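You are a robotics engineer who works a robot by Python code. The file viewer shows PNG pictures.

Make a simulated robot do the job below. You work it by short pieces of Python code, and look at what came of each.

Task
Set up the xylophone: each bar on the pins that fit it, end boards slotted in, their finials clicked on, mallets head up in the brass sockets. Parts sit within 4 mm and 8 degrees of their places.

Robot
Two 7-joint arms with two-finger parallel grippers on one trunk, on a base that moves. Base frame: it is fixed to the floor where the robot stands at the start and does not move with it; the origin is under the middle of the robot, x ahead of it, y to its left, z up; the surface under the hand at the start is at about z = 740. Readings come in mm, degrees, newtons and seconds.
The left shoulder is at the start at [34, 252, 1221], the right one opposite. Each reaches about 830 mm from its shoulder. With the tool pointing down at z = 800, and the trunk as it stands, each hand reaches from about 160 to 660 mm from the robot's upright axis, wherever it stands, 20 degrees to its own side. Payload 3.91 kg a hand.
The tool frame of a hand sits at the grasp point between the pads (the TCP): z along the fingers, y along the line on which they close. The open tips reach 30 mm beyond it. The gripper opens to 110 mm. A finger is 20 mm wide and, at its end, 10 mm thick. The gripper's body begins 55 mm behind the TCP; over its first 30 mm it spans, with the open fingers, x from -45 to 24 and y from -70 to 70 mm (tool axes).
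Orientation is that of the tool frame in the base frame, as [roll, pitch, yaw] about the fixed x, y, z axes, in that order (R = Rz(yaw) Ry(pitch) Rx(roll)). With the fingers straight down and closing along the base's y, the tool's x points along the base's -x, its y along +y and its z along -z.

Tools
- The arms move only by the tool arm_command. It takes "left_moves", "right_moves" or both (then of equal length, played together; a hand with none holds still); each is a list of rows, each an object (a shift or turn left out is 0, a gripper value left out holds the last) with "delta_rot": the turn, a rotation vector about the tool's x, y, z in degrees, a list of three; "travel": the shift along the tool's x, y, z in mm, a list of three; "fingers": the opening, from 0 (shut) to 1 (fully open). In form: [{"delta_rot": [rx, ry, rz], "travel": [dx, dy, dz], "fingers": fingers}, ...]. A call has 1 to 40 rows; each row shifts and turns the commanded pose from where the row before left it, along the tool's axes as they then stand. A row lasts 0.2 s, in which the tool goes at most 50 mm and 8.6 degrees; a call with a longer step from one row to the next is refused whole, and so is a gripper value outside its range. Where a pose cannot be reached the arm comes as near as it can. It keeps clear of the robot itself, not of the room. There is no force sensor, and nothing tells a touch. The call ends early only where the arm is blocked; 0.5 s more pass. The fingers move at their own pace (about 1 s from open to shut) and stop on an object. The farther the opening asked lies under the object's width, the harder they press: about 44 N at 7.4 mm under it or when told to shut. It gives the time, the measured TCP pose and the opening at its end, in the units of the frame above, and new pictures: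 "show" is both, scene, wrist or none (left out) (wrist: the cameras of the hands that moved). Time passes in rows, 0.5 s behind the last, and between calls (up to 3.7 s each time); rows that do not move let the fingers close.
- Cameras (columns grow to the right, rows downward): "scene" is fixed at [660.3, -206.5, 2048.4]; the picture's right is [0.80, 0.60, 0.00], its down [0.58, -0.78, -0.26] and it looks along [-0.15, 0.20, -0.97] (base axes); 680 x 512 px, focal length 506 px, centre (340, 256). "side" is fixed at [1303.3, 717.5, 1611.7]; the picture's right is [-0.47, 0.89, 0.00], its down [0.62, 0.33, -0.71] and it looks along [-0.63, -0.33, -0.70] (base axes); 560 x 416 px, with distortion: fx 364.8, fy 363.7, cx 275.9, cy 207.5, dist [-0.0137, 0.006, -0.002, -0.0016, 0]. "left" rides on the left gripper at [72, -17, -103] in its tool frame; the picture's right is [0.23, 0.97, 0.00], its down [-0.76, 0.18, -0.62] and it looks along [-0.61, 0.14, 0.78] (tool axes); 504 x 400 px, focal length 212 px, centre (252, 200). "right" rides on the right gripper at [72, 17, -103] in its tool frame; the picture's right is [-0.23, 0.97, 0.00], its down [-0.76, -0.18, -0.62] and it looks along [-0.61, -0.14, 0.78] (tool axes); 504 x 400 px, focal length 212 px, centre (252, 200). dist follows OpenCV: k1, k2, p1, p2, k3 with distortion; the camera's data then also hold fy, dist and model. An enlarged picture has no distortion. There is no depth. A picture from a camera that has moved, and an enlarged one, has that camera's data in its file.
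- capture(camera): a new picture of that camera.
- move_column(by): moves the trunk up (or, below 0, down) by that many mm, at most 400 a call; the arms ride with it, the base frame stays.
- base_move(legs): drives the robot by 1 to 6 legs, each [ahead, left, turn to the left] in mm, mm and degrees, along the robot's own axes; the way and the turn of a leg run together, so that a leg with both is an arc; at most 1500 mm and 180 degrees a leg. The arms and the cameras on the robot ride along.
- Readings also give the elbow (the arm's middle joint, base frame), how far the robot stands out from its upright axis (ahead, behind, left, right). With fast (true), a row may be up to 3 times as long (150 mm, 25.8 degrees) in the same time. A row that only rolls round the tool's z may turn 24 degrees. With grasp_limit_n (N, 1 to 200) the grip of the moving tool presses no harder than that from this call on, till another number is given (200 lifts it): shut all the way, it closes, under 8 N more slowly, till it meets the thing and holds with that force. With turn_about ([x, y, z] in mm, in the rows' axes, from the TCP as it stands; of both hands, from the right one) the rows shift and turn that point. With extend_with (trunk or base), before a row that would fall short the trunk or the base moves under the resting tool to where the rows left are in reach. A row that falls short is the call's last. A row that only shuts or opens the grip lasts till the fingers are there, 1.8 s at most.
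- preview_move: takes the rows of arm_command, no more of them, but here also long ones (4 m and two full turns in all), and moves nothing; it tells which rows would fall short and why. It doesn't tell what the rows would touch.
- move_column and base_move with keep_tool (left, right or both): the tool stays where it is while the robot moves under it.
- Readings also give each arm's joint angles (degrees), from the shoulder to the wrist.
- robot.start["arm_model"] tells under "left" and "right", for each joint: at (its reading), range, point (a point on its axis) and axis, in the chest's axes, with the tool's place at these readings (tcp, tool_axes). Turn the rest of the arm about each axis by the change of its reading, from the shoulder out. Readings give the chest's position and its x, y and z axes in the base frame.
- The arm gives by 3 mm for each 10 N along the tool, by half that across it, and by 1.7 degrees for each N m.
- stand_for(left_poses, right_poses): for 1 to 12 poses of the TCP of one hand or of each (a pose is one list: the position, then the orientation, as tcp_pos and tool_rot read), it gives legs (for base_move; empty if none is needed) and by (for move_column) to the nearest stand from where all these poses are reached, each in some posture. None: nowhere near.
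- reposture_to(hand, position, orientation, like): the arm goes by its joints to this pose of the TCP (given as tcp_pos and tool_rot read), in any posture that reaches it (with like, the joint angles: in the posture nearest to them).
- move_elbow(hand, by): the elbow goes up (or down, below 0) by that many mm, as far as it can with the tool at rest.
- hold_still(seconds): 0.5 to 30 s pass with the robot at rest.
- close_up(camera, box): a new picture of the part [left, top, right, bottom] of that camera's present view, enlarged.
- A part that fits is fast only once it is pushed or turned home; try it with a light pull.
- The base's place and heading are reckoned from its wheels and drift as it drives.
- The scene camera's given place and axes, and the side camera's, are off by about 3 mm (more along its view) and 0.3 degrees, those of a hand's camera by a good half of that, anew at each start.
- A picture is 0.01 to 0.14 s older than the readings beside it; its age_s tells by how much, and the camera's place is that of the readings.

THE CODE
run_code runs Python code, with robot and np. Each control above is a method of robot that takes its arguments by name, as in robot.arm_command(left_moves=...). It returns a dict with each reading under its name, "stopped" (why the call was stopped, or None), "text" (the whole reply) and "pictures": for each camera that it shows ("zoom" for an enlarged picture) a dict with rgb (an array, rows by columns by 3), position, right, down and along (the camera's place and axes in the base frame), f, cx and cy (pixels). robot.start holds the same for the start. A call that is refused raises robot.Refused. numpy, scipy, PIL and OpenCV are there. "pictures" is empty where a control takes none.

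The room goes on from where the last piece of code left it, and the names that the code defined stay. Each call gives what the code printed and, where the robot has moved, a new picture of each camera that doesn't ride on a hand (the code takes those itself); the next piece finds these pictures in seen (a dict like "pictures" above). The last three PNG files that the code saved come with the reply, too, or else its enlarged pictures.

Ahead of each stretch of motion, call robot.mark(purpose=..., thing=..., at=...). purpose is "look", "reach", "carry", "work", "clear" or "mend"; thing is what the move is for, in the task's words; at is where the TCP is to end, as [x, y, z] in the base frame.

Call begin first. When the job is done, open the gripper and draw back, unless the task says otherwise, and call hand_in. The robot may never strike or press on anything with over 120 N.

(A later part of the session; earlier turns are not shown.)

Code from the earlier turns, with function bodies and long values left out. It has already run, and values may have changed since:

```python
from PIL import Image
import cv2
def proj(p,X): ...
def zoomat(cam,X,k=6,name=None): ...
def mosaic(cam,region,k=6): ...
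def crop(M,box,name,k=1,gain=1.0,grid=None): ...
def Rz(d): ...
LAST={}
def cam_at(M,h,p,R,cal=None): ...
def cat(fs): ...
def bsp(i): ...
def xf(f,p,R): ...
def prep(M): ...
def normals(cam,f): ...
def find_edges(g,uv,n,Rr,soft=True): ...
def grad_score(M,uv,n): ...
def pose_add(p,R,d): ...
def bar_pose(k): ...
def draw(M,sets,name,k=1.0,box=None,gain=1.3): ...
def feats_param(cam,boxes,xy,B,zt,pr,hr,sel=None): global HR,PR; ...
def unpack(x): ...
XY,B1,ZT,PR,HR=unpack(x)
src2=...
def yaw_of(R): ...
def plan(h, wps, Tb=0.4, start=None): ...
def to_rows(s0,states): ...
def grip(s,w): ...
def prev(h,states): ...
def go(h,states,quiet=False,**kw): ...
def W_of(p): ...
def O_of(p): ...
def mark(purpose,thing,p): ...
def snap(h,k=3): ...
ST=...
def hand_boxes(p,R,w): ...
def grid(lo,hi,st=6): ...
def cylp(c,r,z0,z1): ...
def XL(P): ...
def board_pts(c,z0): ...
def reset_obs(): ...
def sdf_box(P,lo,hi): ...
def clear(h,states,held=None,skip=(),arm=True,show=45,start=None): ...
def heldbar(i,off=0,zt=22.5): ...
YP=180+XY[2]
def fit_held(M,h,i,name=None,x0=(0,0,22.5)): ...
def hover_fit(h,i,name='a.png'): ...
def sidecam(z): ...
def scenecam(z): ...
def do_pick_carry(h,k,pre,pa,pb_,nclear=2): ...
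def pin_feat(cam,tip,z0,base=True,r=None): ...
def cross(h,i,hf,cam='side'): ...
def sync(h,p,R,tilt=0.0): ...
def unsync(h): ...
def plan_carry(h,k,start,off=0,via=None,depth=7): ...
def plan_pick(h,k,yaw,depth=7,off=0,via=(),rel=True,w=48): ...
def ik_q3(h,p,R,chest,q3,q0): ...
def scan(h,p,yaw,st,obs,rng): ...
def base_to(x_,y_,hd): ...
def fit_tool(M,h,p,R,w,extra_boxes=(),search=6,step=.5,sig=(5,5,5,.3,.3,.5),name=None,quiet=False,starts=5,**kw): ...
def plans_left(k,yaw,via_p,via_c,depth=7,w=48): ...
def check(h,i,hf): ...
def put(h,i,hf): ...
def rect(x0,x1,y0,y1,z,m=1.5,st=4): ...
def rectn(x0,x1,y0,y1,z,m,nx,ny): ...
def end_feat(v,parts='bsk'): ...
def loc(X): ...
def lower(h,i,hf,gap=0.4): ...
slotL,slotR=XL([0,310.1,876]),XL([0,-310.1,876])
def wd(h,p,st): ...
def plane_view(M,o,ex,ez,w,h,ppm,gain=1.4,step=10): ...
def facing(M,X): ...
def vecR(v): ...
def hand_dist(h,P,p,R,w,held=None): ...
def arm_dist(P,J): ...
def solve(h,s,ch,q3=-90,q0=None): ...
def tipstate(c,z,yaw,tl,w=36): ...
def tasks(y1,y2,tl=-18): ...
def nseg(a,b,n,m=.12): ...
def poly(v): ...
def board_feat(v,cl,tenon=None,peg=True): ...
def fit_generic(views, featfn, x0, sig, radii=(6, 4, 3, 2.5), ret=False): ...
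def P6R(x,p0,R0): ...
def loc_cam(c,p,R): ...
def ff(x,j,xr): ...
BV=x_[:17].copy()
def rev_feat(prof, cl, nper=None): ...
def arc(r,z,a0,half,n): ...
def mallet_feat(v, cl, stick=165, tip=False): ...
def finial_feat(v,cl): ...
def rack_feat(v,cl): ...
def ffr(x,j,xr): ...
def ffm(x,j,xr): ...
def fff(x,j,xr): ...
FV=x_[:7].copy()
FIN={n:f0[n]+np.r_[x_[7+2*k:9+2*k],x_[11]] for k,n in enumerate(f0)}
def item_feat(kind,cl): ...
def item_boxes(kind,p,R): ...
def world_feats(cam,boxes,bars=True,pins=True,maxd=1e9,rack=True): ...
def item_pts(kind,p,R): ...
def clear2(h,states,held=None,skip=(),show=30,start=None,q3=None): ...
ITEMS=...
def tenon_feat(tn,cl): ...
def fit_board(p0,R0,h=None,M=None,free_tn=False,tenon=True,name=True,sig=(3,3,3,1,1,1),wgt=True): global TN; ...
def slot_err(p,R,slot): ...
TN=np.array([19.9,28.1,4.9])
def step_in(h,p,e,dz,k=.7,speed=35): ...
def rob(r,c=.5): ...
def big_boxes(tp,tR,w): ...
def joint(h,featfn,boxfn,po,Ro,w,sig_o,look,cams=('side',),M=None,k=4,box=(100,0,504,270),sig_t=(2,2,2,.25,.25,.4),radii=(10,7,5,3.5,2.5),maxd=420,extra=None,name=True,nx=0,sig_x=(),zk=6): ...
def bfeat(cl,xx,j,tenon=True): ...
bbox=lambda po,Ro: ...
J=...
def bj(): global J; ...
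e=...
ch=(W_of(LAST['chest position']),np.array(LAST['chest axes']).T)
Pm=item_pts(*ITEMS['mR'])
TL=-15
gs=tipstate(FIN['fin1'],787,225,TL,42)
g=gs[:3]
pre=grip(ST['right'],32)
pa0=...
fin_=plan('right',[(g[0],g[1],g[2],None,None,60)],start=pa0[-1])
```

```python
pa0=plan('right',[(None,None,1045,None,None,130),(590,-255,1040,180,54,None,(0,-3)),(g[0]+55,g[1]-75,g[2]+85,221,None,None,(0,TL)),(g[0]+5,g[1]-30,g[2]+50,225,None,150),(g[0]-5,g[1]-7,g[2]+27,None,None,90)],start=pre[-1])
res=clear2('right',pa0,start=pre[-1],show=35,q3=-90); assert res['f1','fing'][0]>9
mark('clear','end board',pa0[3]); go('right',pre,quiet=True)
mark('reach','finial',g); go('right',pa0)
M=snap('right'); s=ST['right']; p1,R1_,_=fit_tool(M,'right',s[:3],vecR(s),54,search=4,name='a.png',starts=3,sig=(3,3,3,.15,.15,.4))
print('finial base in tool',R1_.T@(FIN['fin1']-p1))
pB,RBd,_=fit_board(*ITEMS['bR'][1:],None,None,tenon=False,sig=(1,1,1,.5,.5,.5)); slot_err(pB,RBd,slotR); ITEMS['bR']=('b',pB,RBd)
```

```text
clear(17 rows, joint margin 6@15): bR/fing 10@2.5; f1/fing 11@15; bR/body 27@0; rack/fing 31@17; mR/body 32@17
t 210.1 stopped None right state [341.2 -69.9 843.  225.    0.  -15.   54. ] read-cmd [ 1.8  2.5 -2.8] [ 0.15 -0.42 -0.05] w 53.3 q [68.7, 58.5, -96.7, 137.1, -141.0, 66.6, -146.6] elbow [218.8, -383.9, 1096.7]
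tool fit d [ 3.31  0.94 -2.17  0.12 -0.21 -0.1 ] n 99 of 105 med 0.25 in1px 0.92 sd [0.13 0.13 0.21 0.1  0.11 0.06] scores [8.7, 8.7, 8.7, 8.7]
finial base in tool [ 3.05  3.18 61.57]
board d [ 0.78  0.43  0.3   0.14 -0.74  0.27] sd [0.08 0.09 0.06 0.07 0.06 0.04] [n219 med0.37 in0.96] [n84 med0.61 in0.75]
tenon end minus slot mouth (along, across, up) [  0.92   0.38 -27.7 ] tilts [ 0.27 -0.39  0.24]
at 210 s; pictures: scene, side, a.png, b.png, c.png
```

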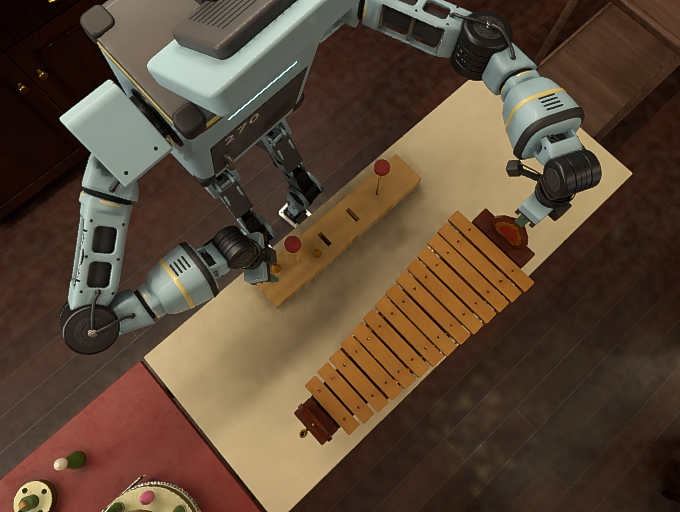

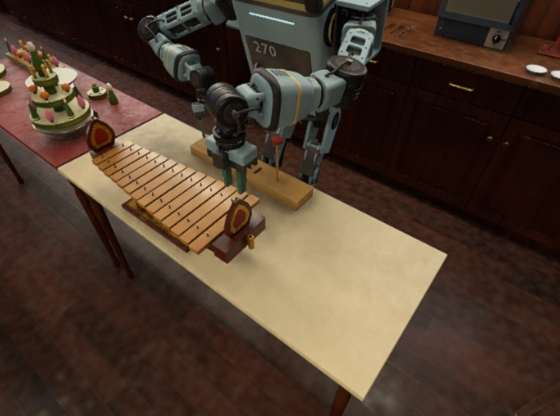

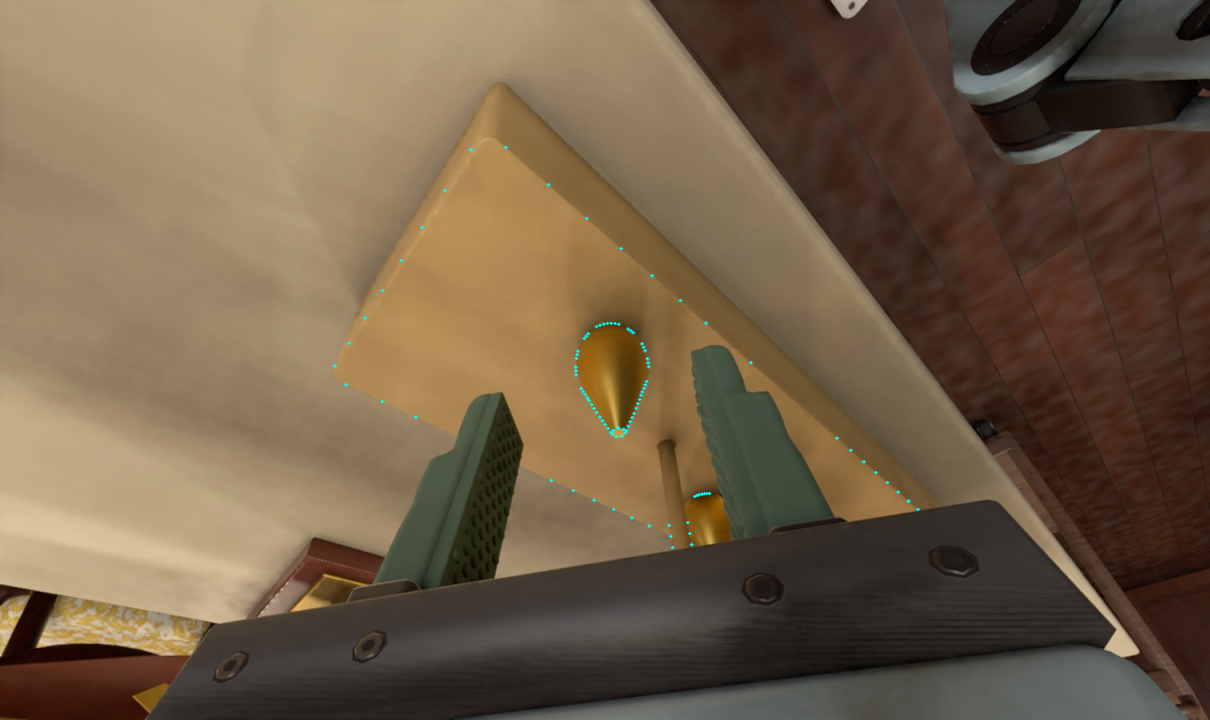

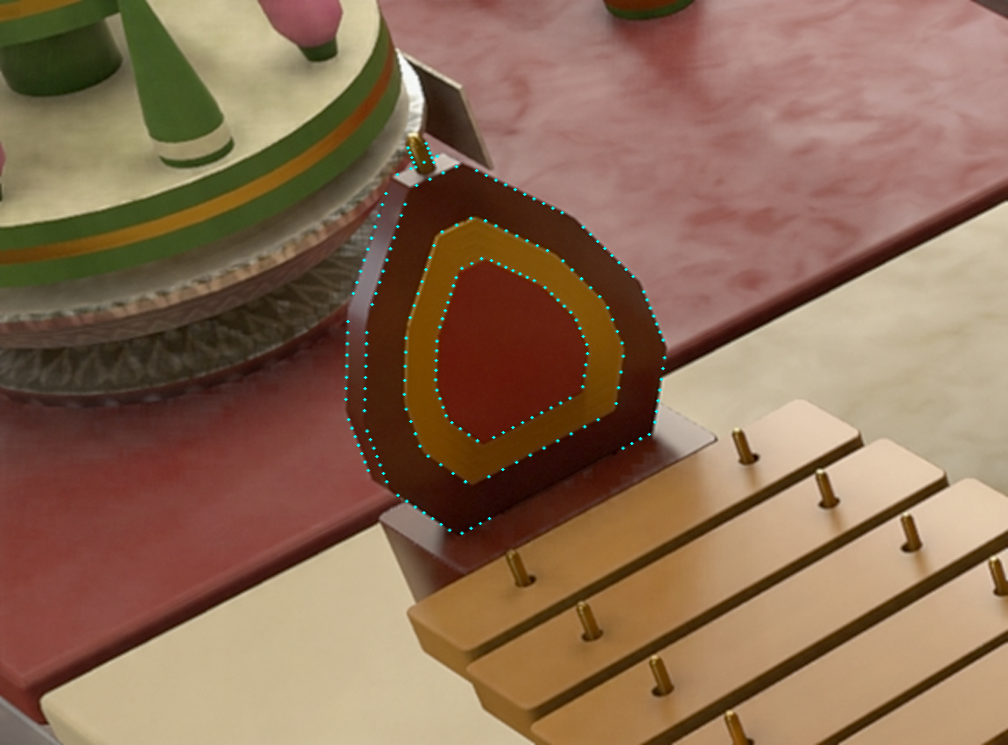

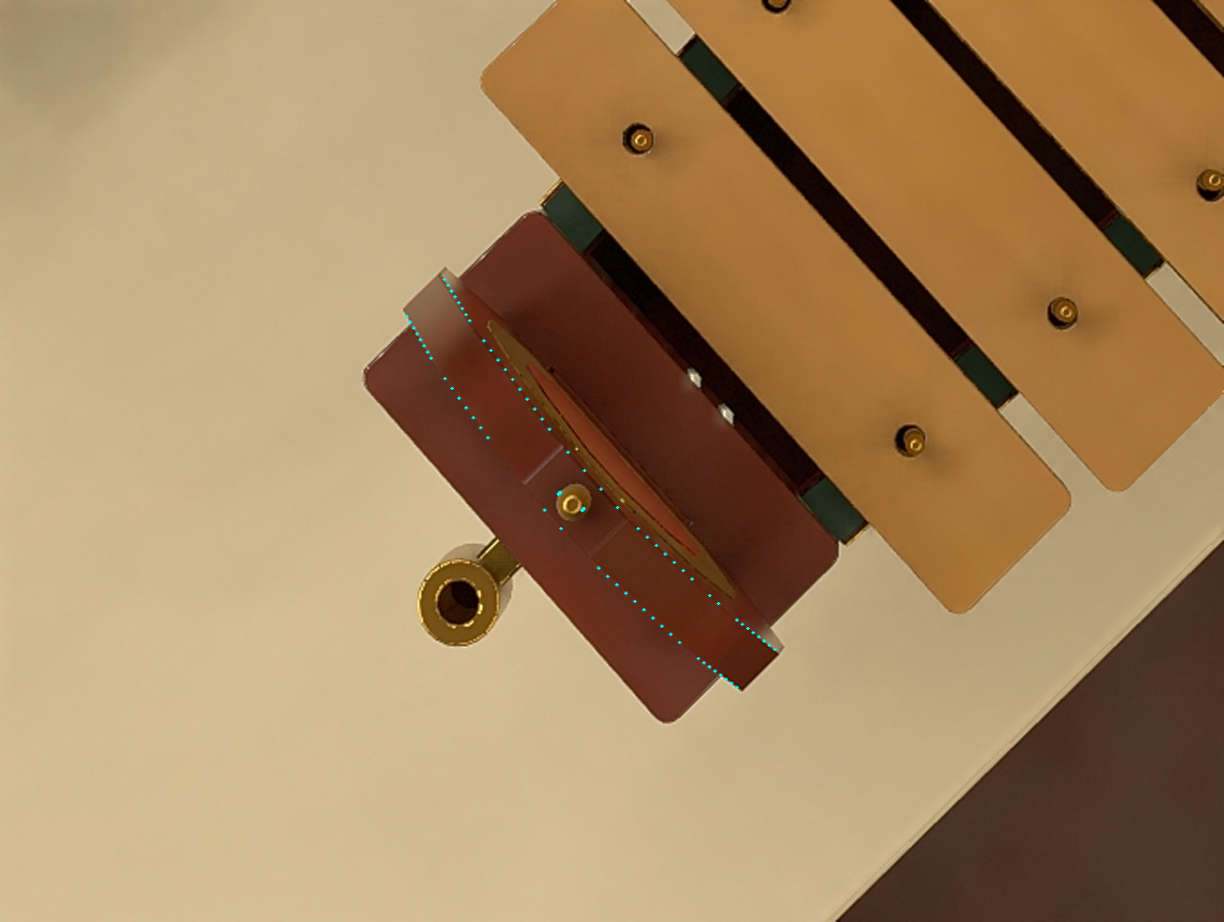

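```python
def bright_top(c,X,R_=9):
    u,v=proj(c,X); l,t=int(u)-R_,int(v)-R_; g=cv2.GaussianBlur(c['rgb'].astype(np.float32)[...,:2].mean(2),(0,0),1.2)[t:t+2*R_+1,l:l+2*R_+1]
    w=np.clip(g-(g.max()*.6+np.median(g)*.4),0,None); yy,xx=np.mgrid[0:2*R_+1,0:2*R_+1]; return l+(w*xx).sum()/w.sum(),t+(w*yy).sum()/w.sum()
def peg_fit(n,name=None):
    _,p,R=ITEMS['b'+n]; X=p+R@[0,0,BV[8]+12.5]; cs_=[sidecam(zoomat('side',X,6)),scenecam(zoomat('scene',X,6))]
    def ff(x,j,xr):
        cl=cs_[j]['position']-X; a0=np.arctan2(cl[1],cl[0]); el=np.hypot(*cl[:2])/cl[2]
        fs=[rev_feat([(-11.5,x[3]),(-3,x[3])],cl,[8])] if el>.3 else [arc(x[3],-3,a0+np.pi,90,12)]
        fs.append(arc(x[3],-12.5,a0,60,7))
        return cs_[j],xf(cat(fs),X+x[:3],np.eye(3))
    x,sd,info,_=fit_generic([(c,[]) for c in cs_],ff,[0,0,0,2.7],[2,2,.3,.3],radii=(4,3,2))
    if name:
        ims=[]
        for j,c in enumerate(cs_):
            u,v=proj(c,X-[0,0,5]); draw(c,[(proj(c,ff(x,j,x)[1][0]),(0,255,255))],'t.png',9,[u-30,v-30,u+30,v+30]); ims.append(np.array(Image.open('t.png'))[:531,:531])
        Image.fromarray(np.hstack(ims)).save(name)
    print('peg',n,X+x[:3],'model shift',x.round(2),info); return X+x[:3]
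PEG={'R':peg_fit('R','b.png'),'L':peg_fit('L','c.png')}
sync('right',p1,R1_)
a=plan('right',[(g[0]-2,g[1]-2,g[2]+14,225,40,60),(g[0],g[1],g[2],None,34,50)],Tb=.2); pa=np.vstack([a,a[-1:],grip(a[-1],0)])
clear2('right',pa[:-1],show=35)
r=go('right',pa,grasp_limit_n=40)
M=snap('right'); crop(M,[400,250,1100,750],'a.png',1.6,1.3);
```

```text
peg R [ 659.5  -287.09 1000.9 ] model shift [0.4  0.17 0.58 2.88] [n23 med0.10 in1.00] [n19 med0.36 in0.95]
peg L [ 765.97  323.26 1000.21] model shift [-0.27 -0.14  0.01  2.79] [n23 med0.07 in1.00]
clear(5 rows, joint margin 7@0): rack/fing 4@4; f1/fing 5@4; mR/body 29@0
t 211.8 stopped None right state [346.2 -62.9 816.  225.    0.  -15.    0. ] read-cmd [-5.8  0.9 -0.6] [ 0.15 -0.42 -0.05] w 21.5 q [66.0, 56.4, -97.8, 133.6, -144.5, 64.7, -146.1] elbow [217.1, -376.0, 1082.3]
at 212 s; pictures: scene, side, t.png, c.png, a.png
```

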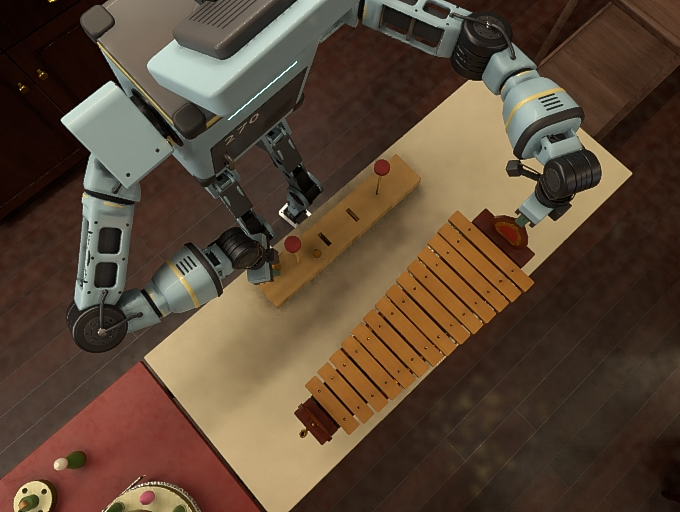

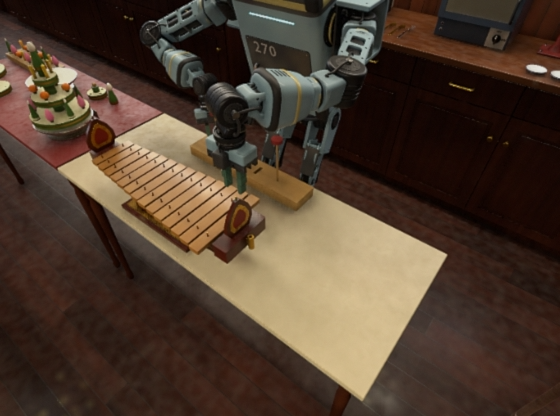

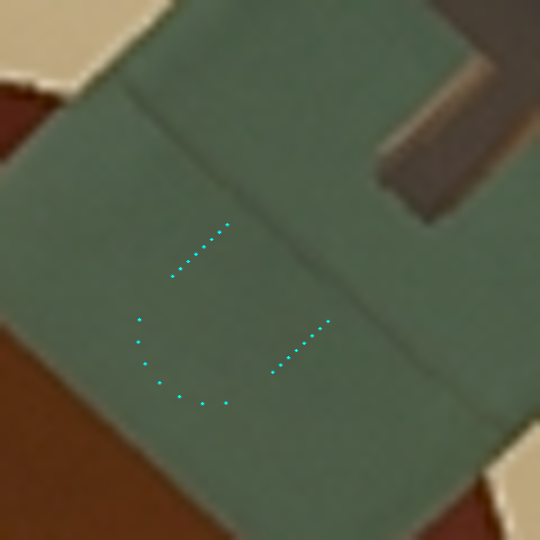

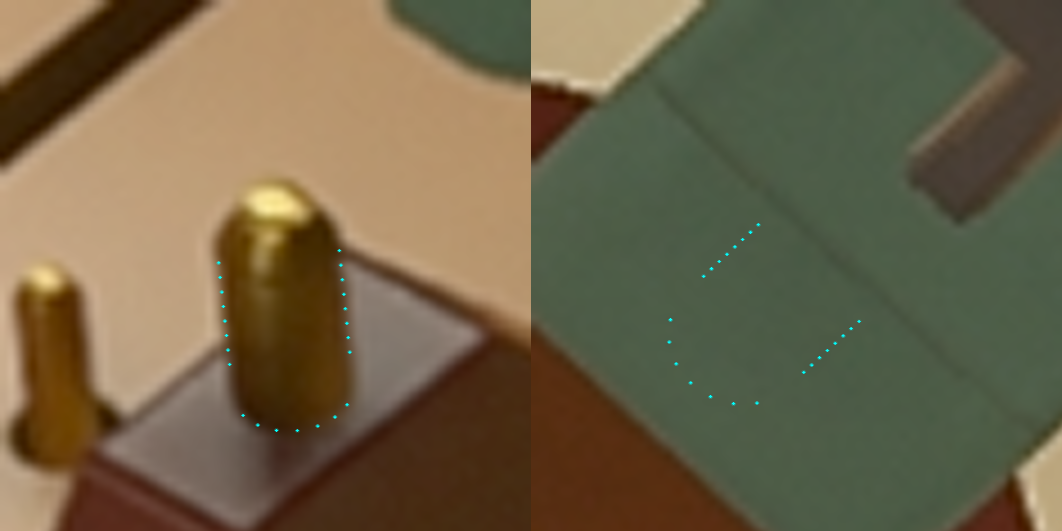

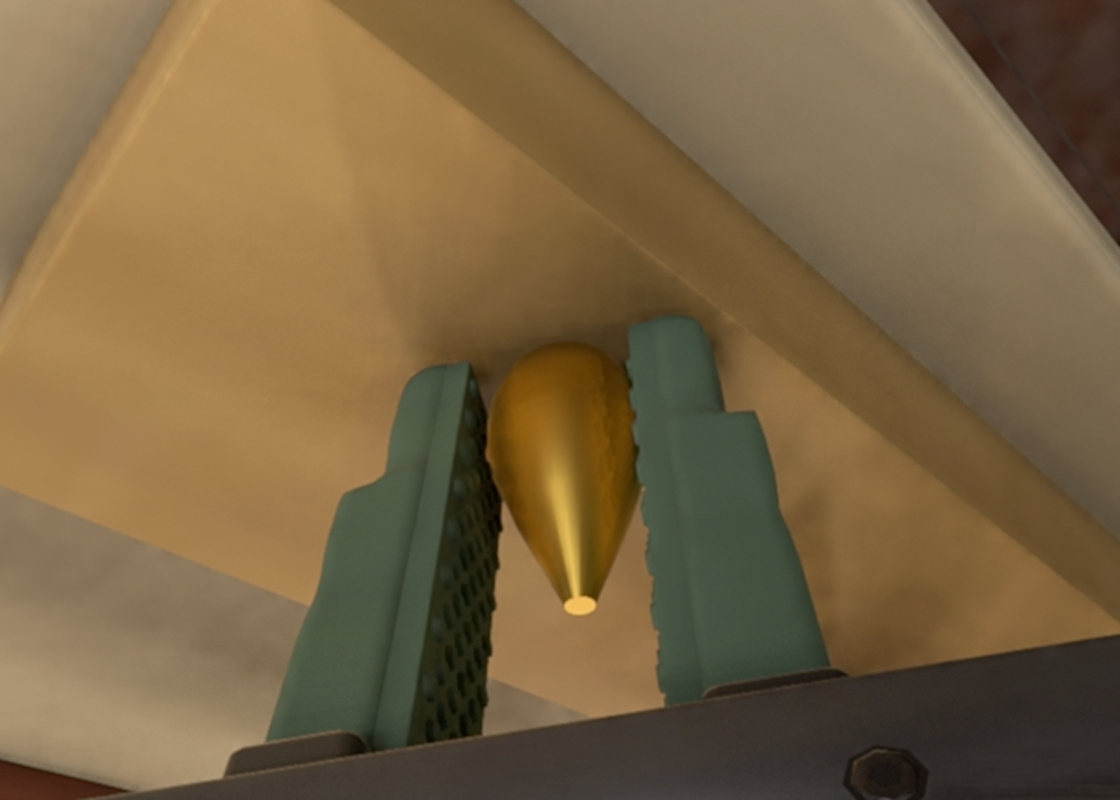

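```python
exec(src2.split('def go(')[1].join(['def go(','']).split('def W_of')[0].replace('>6','>9'))
def fit_in_hand(h,M,featfn,po,Ro,w,sig,radii=(12,8,5,3.5,2.5),name=None):
    cam=cam_at(M,h,np.zeros(3),np.eye(3)); bx=[(np.zeros(3),np.eye(3),[-45,-70,-100],[23,70,-55])]+[(np.zeros(3),np.eye(3),[-11,min(s*(w/2+.8),s*40),-55],[11,max(s*(w/2+.8),s*40),31]) for s in(1,-1)]
    def ff(x,j,xr): return cam,xf(featfn(loc_cam(cam,*P6R(xr,po,Ro))),*P6R(x,po,Ro))
    x,sd,info,oks=fit_generic([(cam,bx)],ff,np.zeros(6),sig,radii=radii); print('in hand',x.round(2),'sd',sd.round(2),info)
    if name:
        uv=proj(cam,ff(x,0,x)[1][0])[oks[0]]; draw(M,[(uv,(255,0,255))],name,2.5,[*(uv.min(0)-70),*(uv.max(0)+70)])
    return P6R(x,po,Ro)
s=ST['right']; Rg=vecR(s); po,Ro=Rg.T@(FIN['fin1']-s[:3]),Rg.T
M=mosaic('right',[190,110,316,210],k=4)
po,Ro=fit_in_hand('right',M,lambda cl:finial_feat(FV,cl),po,Ro,22,(3,1,3,1.5,3,.01),name='a.png'); print(po,(Rg@Ro)[:,2]*57.3)
del ITEMS['f1']
def tool_for(X,yaw,tx,ty,po):
    s=np.r_[0,0,0,yaw,tx,ty,0]; s[:3]=X-vecR(s)@po; return s
hs=tool_for(PEG['R']+[0,0,6],YP,0,TL,po)
pb_=plan('right',[(None,None,s[2]+17,None,None,50),(s[0]+25,s[1]-45,s[2]+50,223,None,150),(500,-215,1020,200),(hs[0],hs[1],hs[2]+24,YP),(None,None,hs[2],None,None,65)])
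HF=(po,Ro,[-12,-12,0],[12,12,40],22)
clear2('right',pb_,HF,show=35); r=prev('right',pb_)
```

```text
in hand [-1.27  0.16 -2.39 -0.66 -0.31  0.  ] sd [0.15 0.1  0.35 0.19 0.36 0.01] [n42 med0.46 in0.76]
[ 0.39  0.16 33.79] [ 0.23 -0.67 57.3 ]
clear(17 rows, joint margin 8@4): rack/held 3@0; rack/fing 4@0; bR/held 6@17; bR/fing 13@17; mR/body 27@3
preview 17 every row is in reach
at 212 s; pictures: scene, side, a.png
```

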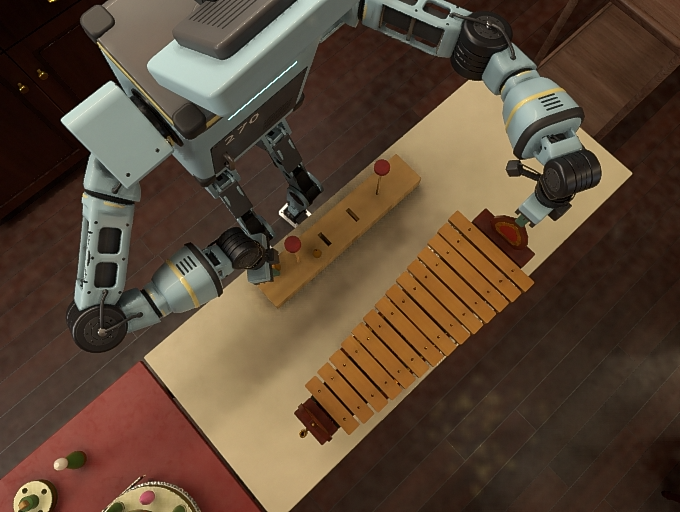

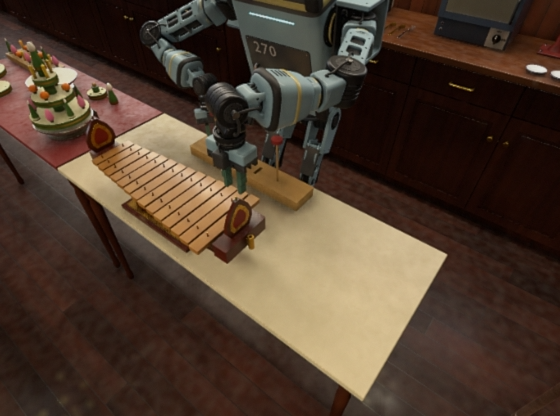

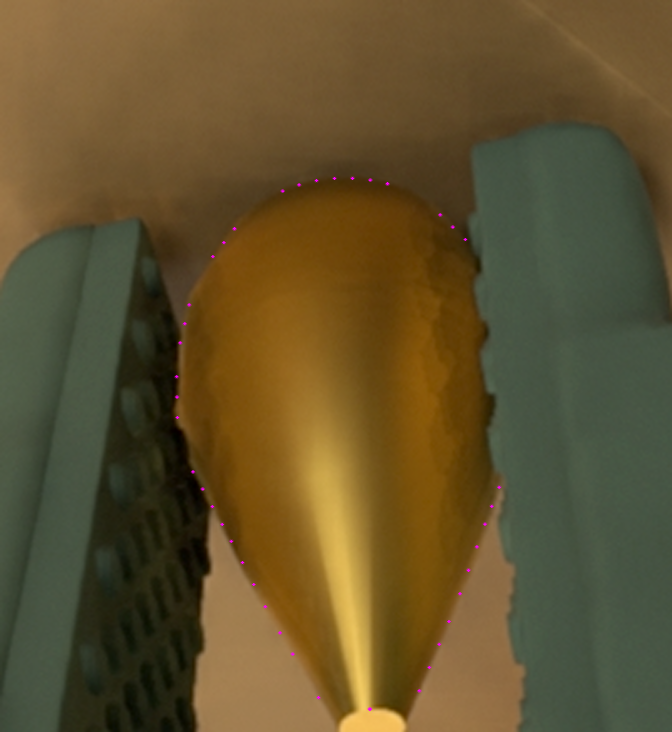

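```python
mark('carry','finial',hs[:3]-[0,0,18]); r=go('right',pb_)
ffeat=lambda cl,xx,j:finial_feat(FV,cl)
fbox=lambda po,Ro:[(po,Ro,[-13,-13,-1],[13,13,26]),(po,Ro,[-9,-9,26],[9,9,42])]
def fj(h,n,po,Ro,sig=(1,.4,2,.7,1.5,.01),cams=('side',)):
    J=joint(h,ffeat,fbox,po,Ro,22,sig,PEG[n],cams=cams,box=(130,0,504,260) if h=='right' else (0,0,374,260))
    e=Rz(-XY[2])@(J['P']-PEG[n]); print('finial base minus peg top',e.round(2),'lean',(Rz(-XY[2])@J['Q'][:,2]*57.3)[:2].round(2)); J['e']=e
    c=J['fixed'][0]; uv=proj(c,xf(finial_feat(FV,loc_cam(c,J['P'],J['Q'])),J['P'],J['Q'])[0]); u,v=proj(c,PEG[n]+[0,0,5]); draw(c,[(uv,(0,255,255)),(proj(c,[PEG[n]]),(255,0,255))],'b.png',6,[u-70,v-70,u+70,v+60])
    return J
J=fj('right','R',po,Ro)
```

```text
t 215.6 stopped None right state [ 651.2 -285.8 1039.6  170.1    0.   -15.     0. ] read-cmd [-5.7 -0.3 -1.4] [-0.11 -0.08 -0.12] w 21.5 q [98.5, 48.5, -77.4, 78.7, -104.2, 82.6, -148.9] elbow [304.4, -360.6, 1193.5]
tool [-4.06 -1.68  0.01 -0.14 -0.03  0.08] in hand [-0.25 -0.27  1.15  0.14  1.55 -0.  ] [n219 med0.33 in0.89] [n36 med0.78 in0.64] [n33 med0.26 in0.88]
finial base minus peg top [-3.14 -2.69  4.97] lean [ 1.19 -0.36]
at 216 s; pictures: scene, side, a.png, b.png
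```

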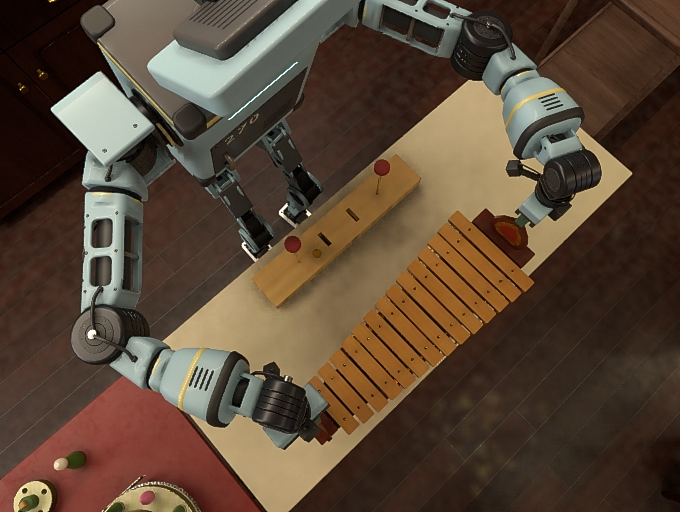

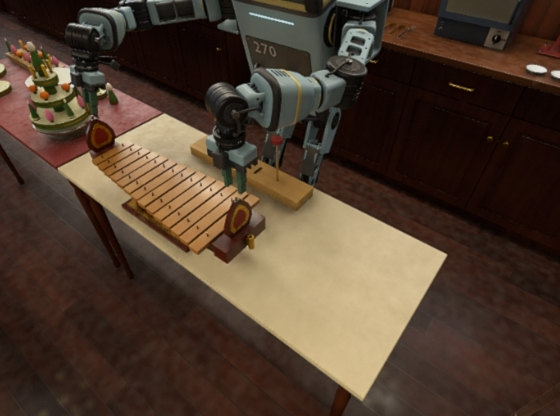

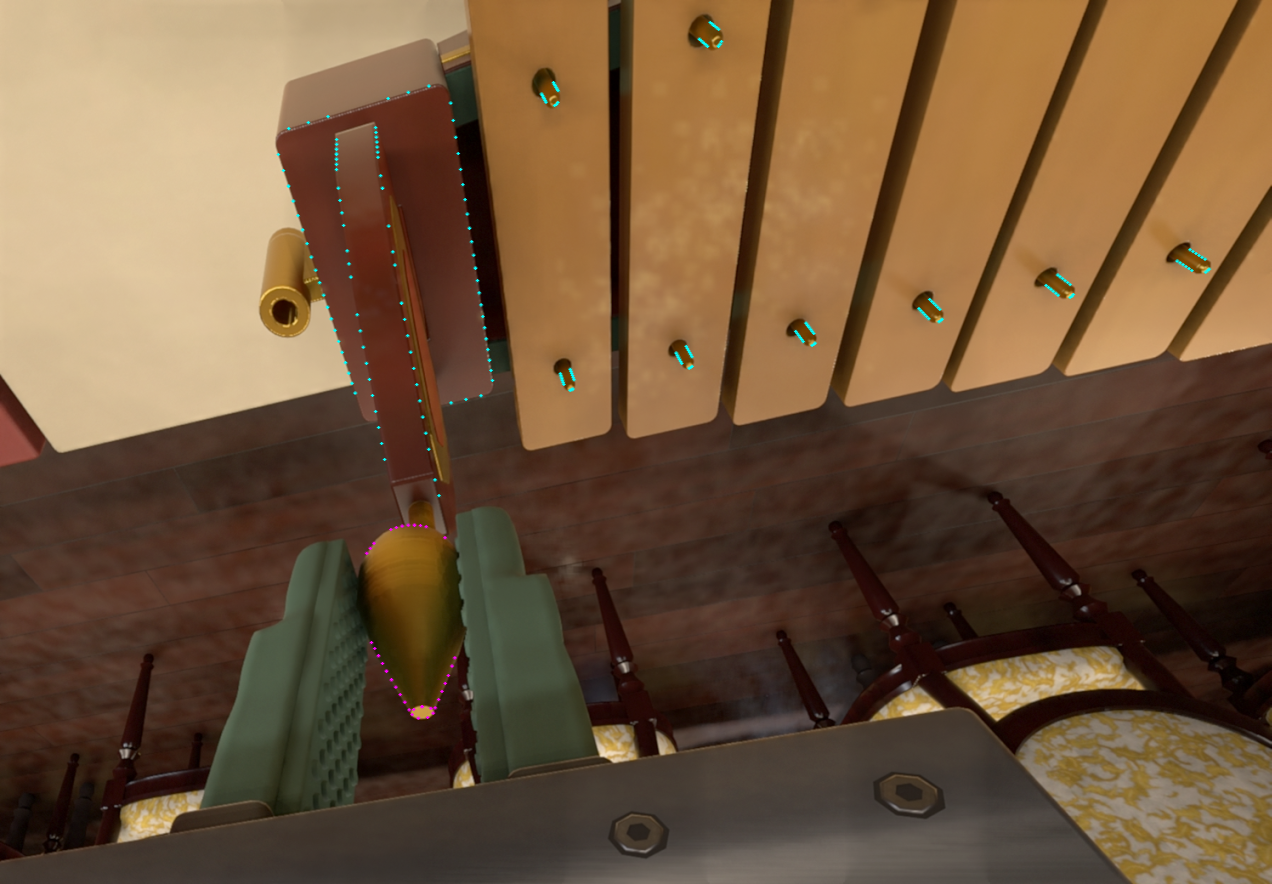

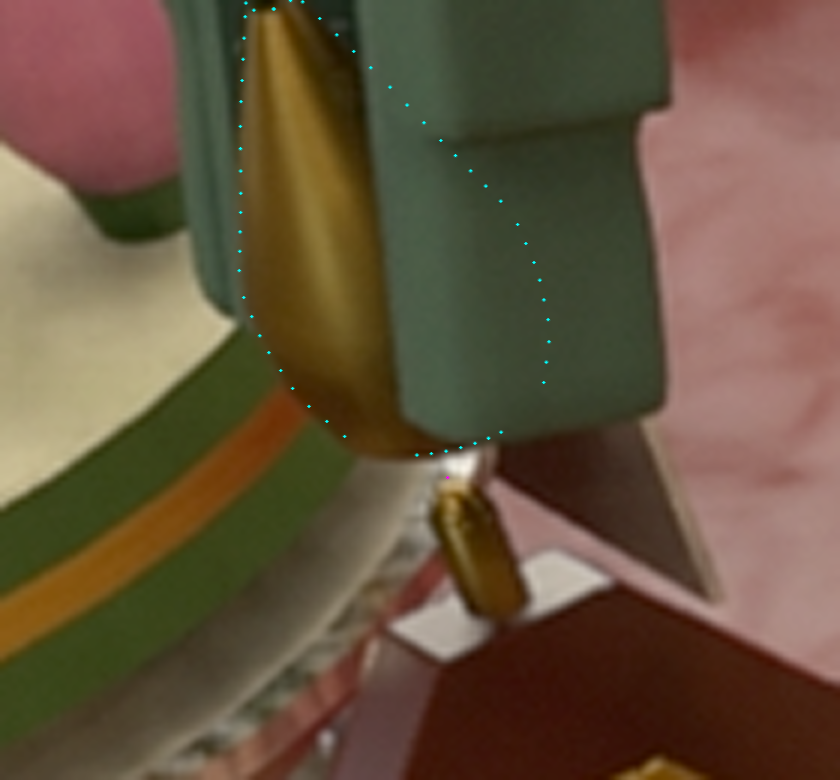

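```python
import inspect,os
PEG['R']=np.array([659.5,-287.09,1000.2])
J2=fj('right','R',J['po'],J['Ro'],cams=('side','scene'))
print(J2['P'],J2['p']-ST['right'][:3]); print(LAST['right_tcp_pos'] if 'right_tcp_pos' in LAST else LAST.keys())
```

```text
tool [-4.19 -1.62  0.02 -0.16 -0.07  0.08] in hand [-0.01 -0.01  0.12 -0.09  0.21  0.  ] [n220 med0.35 in0.86] [n36 med0.83 in0.64] [n34 med0.34 in0.97]
finial base minus peg top [-3.21 -2.68  5.58] lean [ 1.35 -0.43]
[ 655.88 -289.18 1005.78] [-4.19 -1.62  0.02]
[651.2, -282.9, 1036.9]
at 216 s; pictures: a.png, c.png, b.png
```

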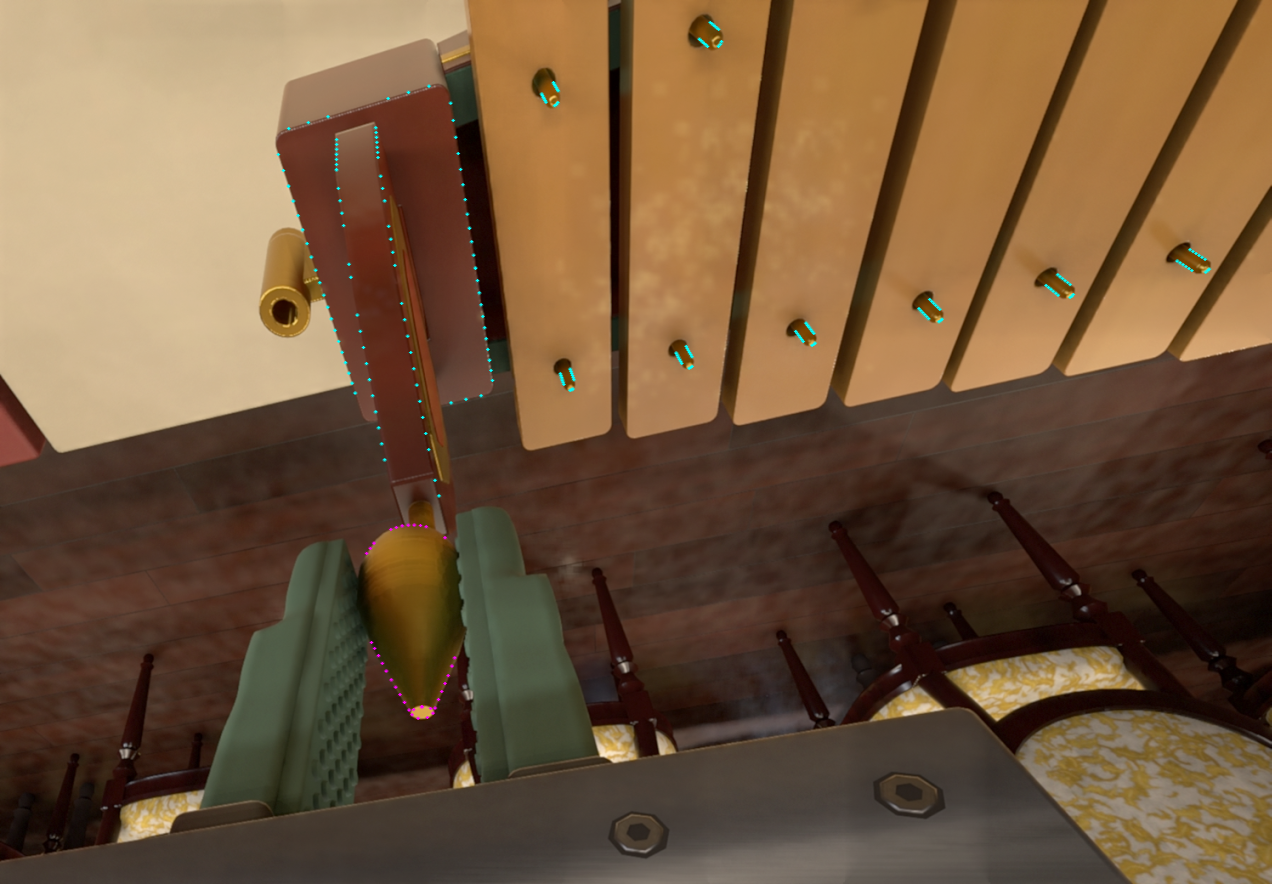

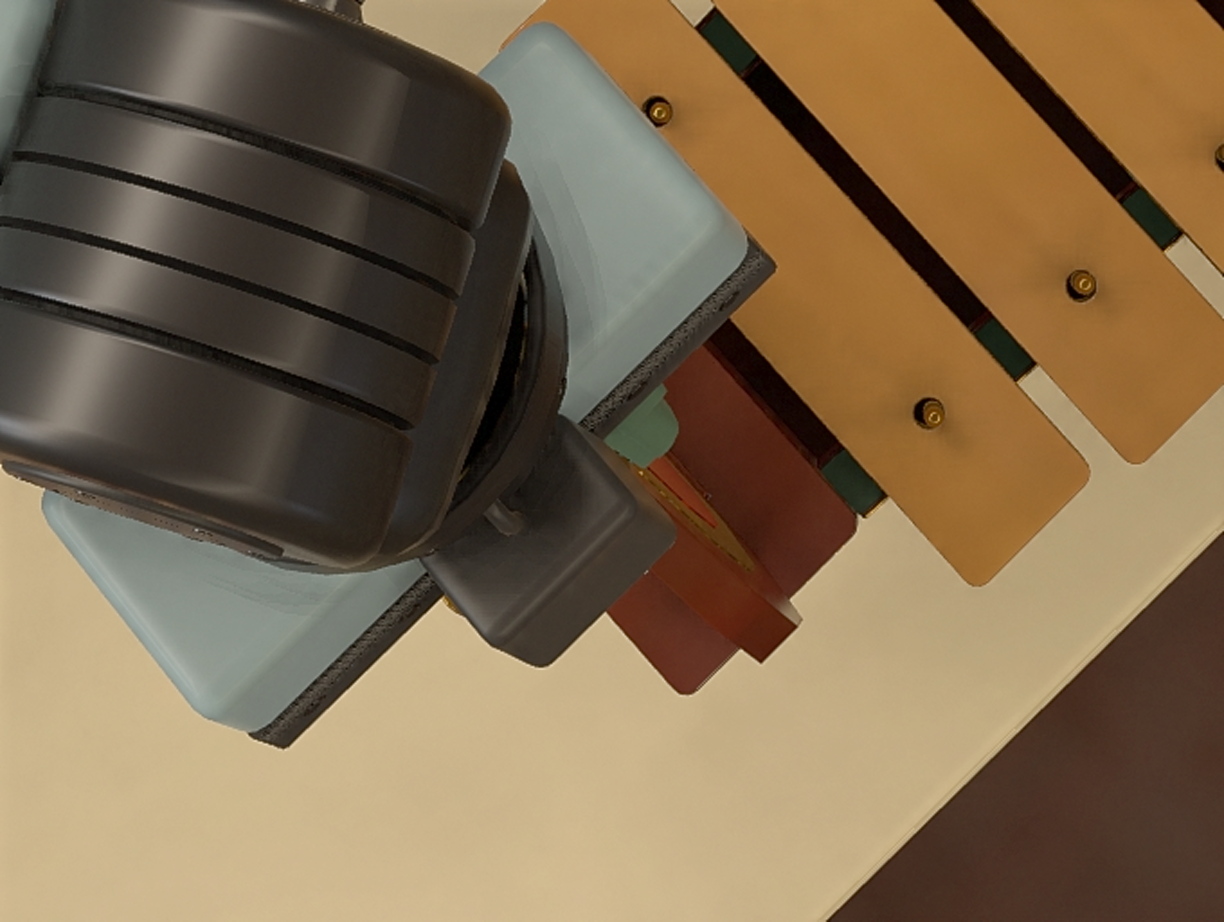

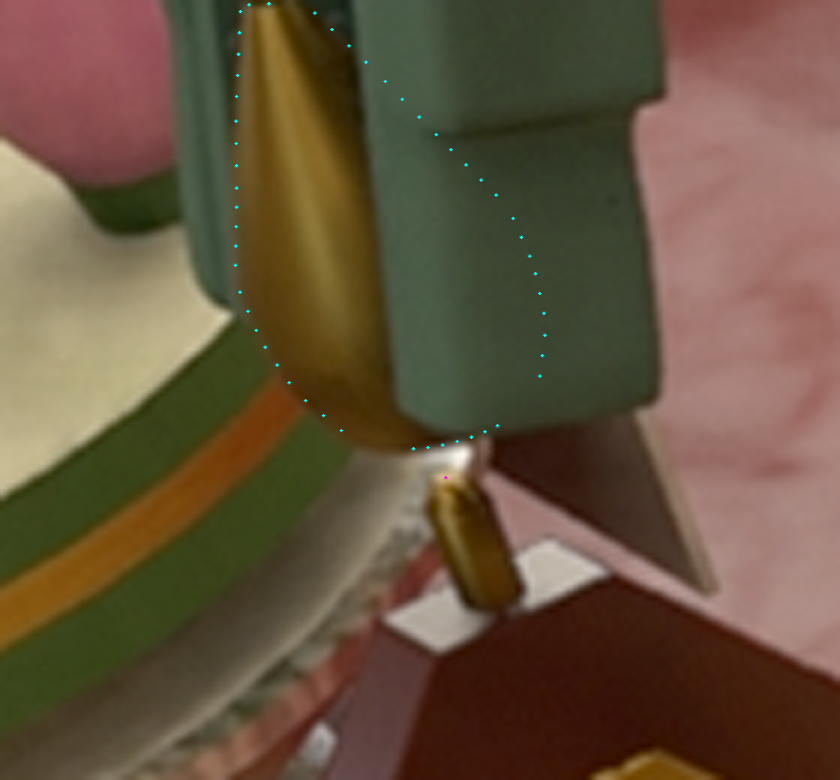

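```python
h='right'; J=J2
s=ST[h].copy(); c=-.92*(Rz(XY[2])@np.r_[J['e'][:2],0])
st=plan(h,[(s[0]+c[0],s[1]+c[1],s[2]-3.4,None,None,30)],Tb=.2)
mark('carry','finial',st[-1][:3]+[0,0,-14])
print(len(st)); go(h,st)
J=fj('right','R',J['po'],J['Ro'])
```

```text
2
t 216.3 stopped None right state [ 654.6 -283.9 1036.2  170.1    0.   -15.     0. ] read-cmd [-3.9  0.8 -2.2] [-0.11 -0.08 -0.02] w 21.5 q [98.3, 47.6, -77.6, 77.7, -104.5, 82.2, -149.0] elbow [310.2, -356.9, 1192.3]
tool [-3.44 -0.76  0.06 -0.08  0.04  0.09] in hand [ 0.04 -0.07 -0.28  0.21 -0.38 -0.  ] [n217 med0.41 in0.82] [n36 med0.75 in0.72] [n33 med0.32 in0.97]
finial base minus peg top [0.14 0.74 2.47] lean [ 1.09 -0.3 ]
at 216 s; pictures: scene, side, a.png, b.png
```

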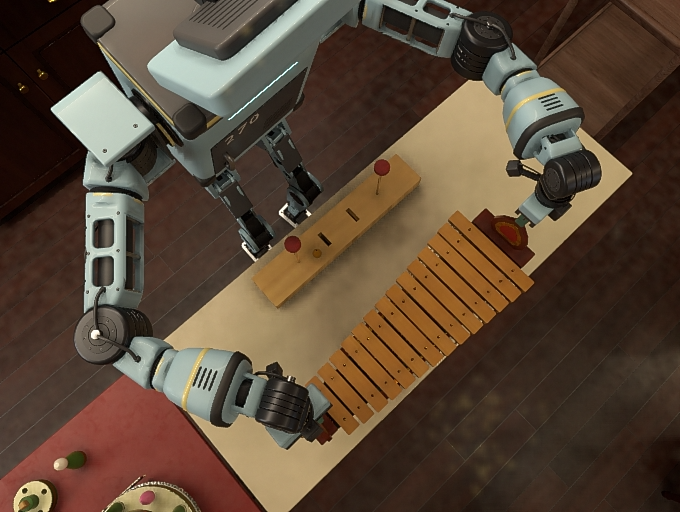

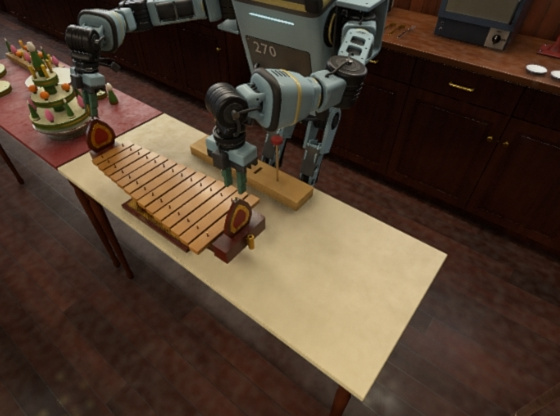

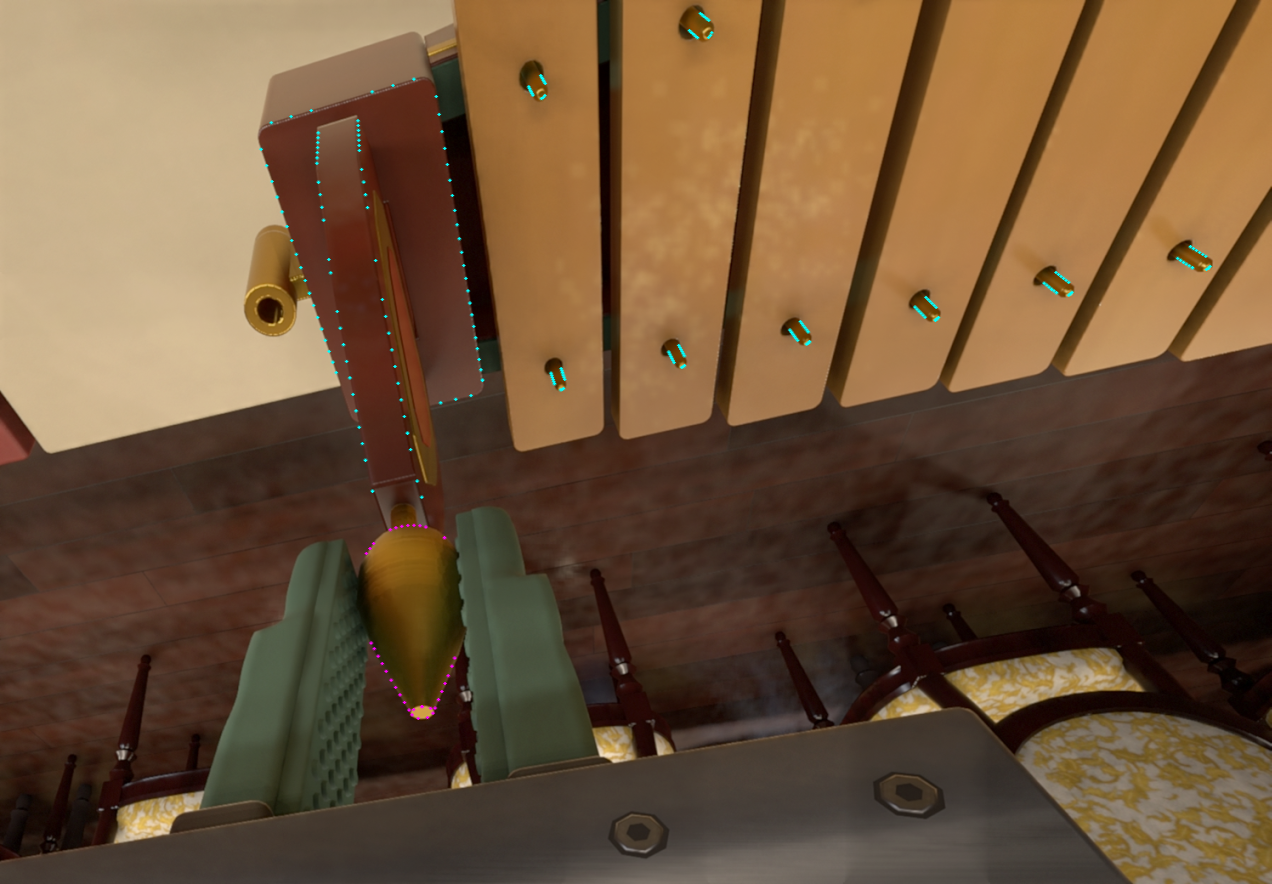

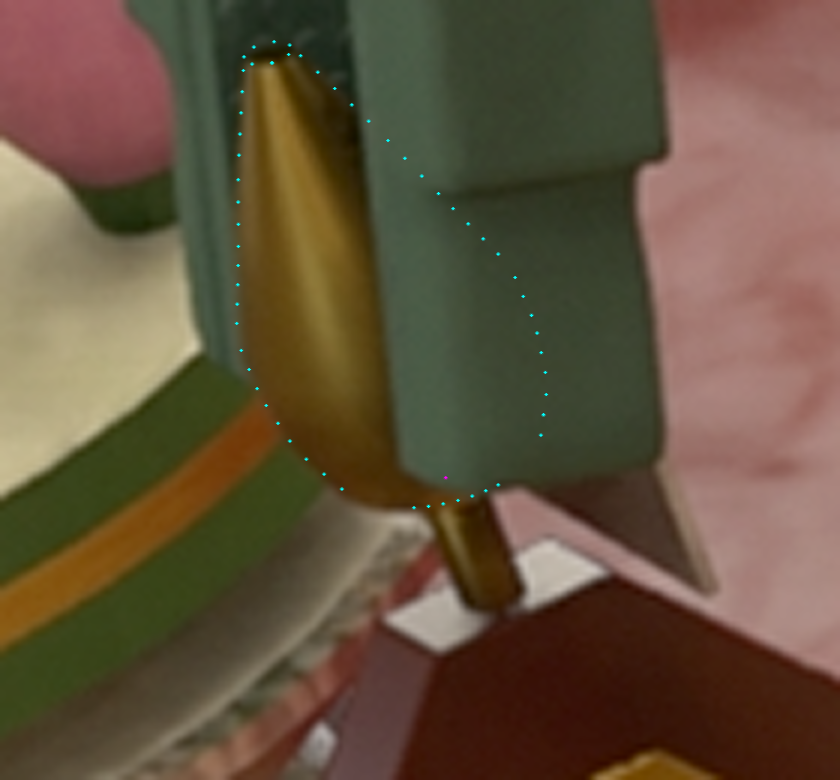

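```python
s=ST[h].copy(); c=-.8*(Rz(XY[2])@np.r_[J['e'][:2],0])
a=s.copy(); a[:2]+=c[:2]; a[2]-=1
st=np.vstack([a,plan(h,[(None,None,s[2]-7.5,None,None,20)],Tb=.2,start=a)])
mark('carry','finial',st[-1][:3])
print(len(st)); go(h,st)
J=fj('right','R',J['po'],J['Ro'])
```

```text
4
t 217.3 stopped None right state [ 654.3 -284.5 1028.7  170.1    0.   -15.     0. ] read-cmd [-4.9  0.1  0.7] [-0.11 -0.08 -0.12] w 21.5 q [98.6, 47.8, -79.3, 77.5, -103.9, 80.8, -148.9] elbow [311.5, -357.9, 1195.5]
tool [-3.34 -1.04  0.95 -0.01 -0.1   0.11] in hand [-0.03 -0.02  0.27 -0.02  0.39  0.  ] [n219 med0.40 in0.82] [n36 med0.93 in0.50] [n32 med0.41 in0.78]
finial base minus peg top [ 0.35 -0.08 -4.38] lean [ 1.37 -0.4 ]
at 217 s; pictures: scene, side, a.png, b.png
```

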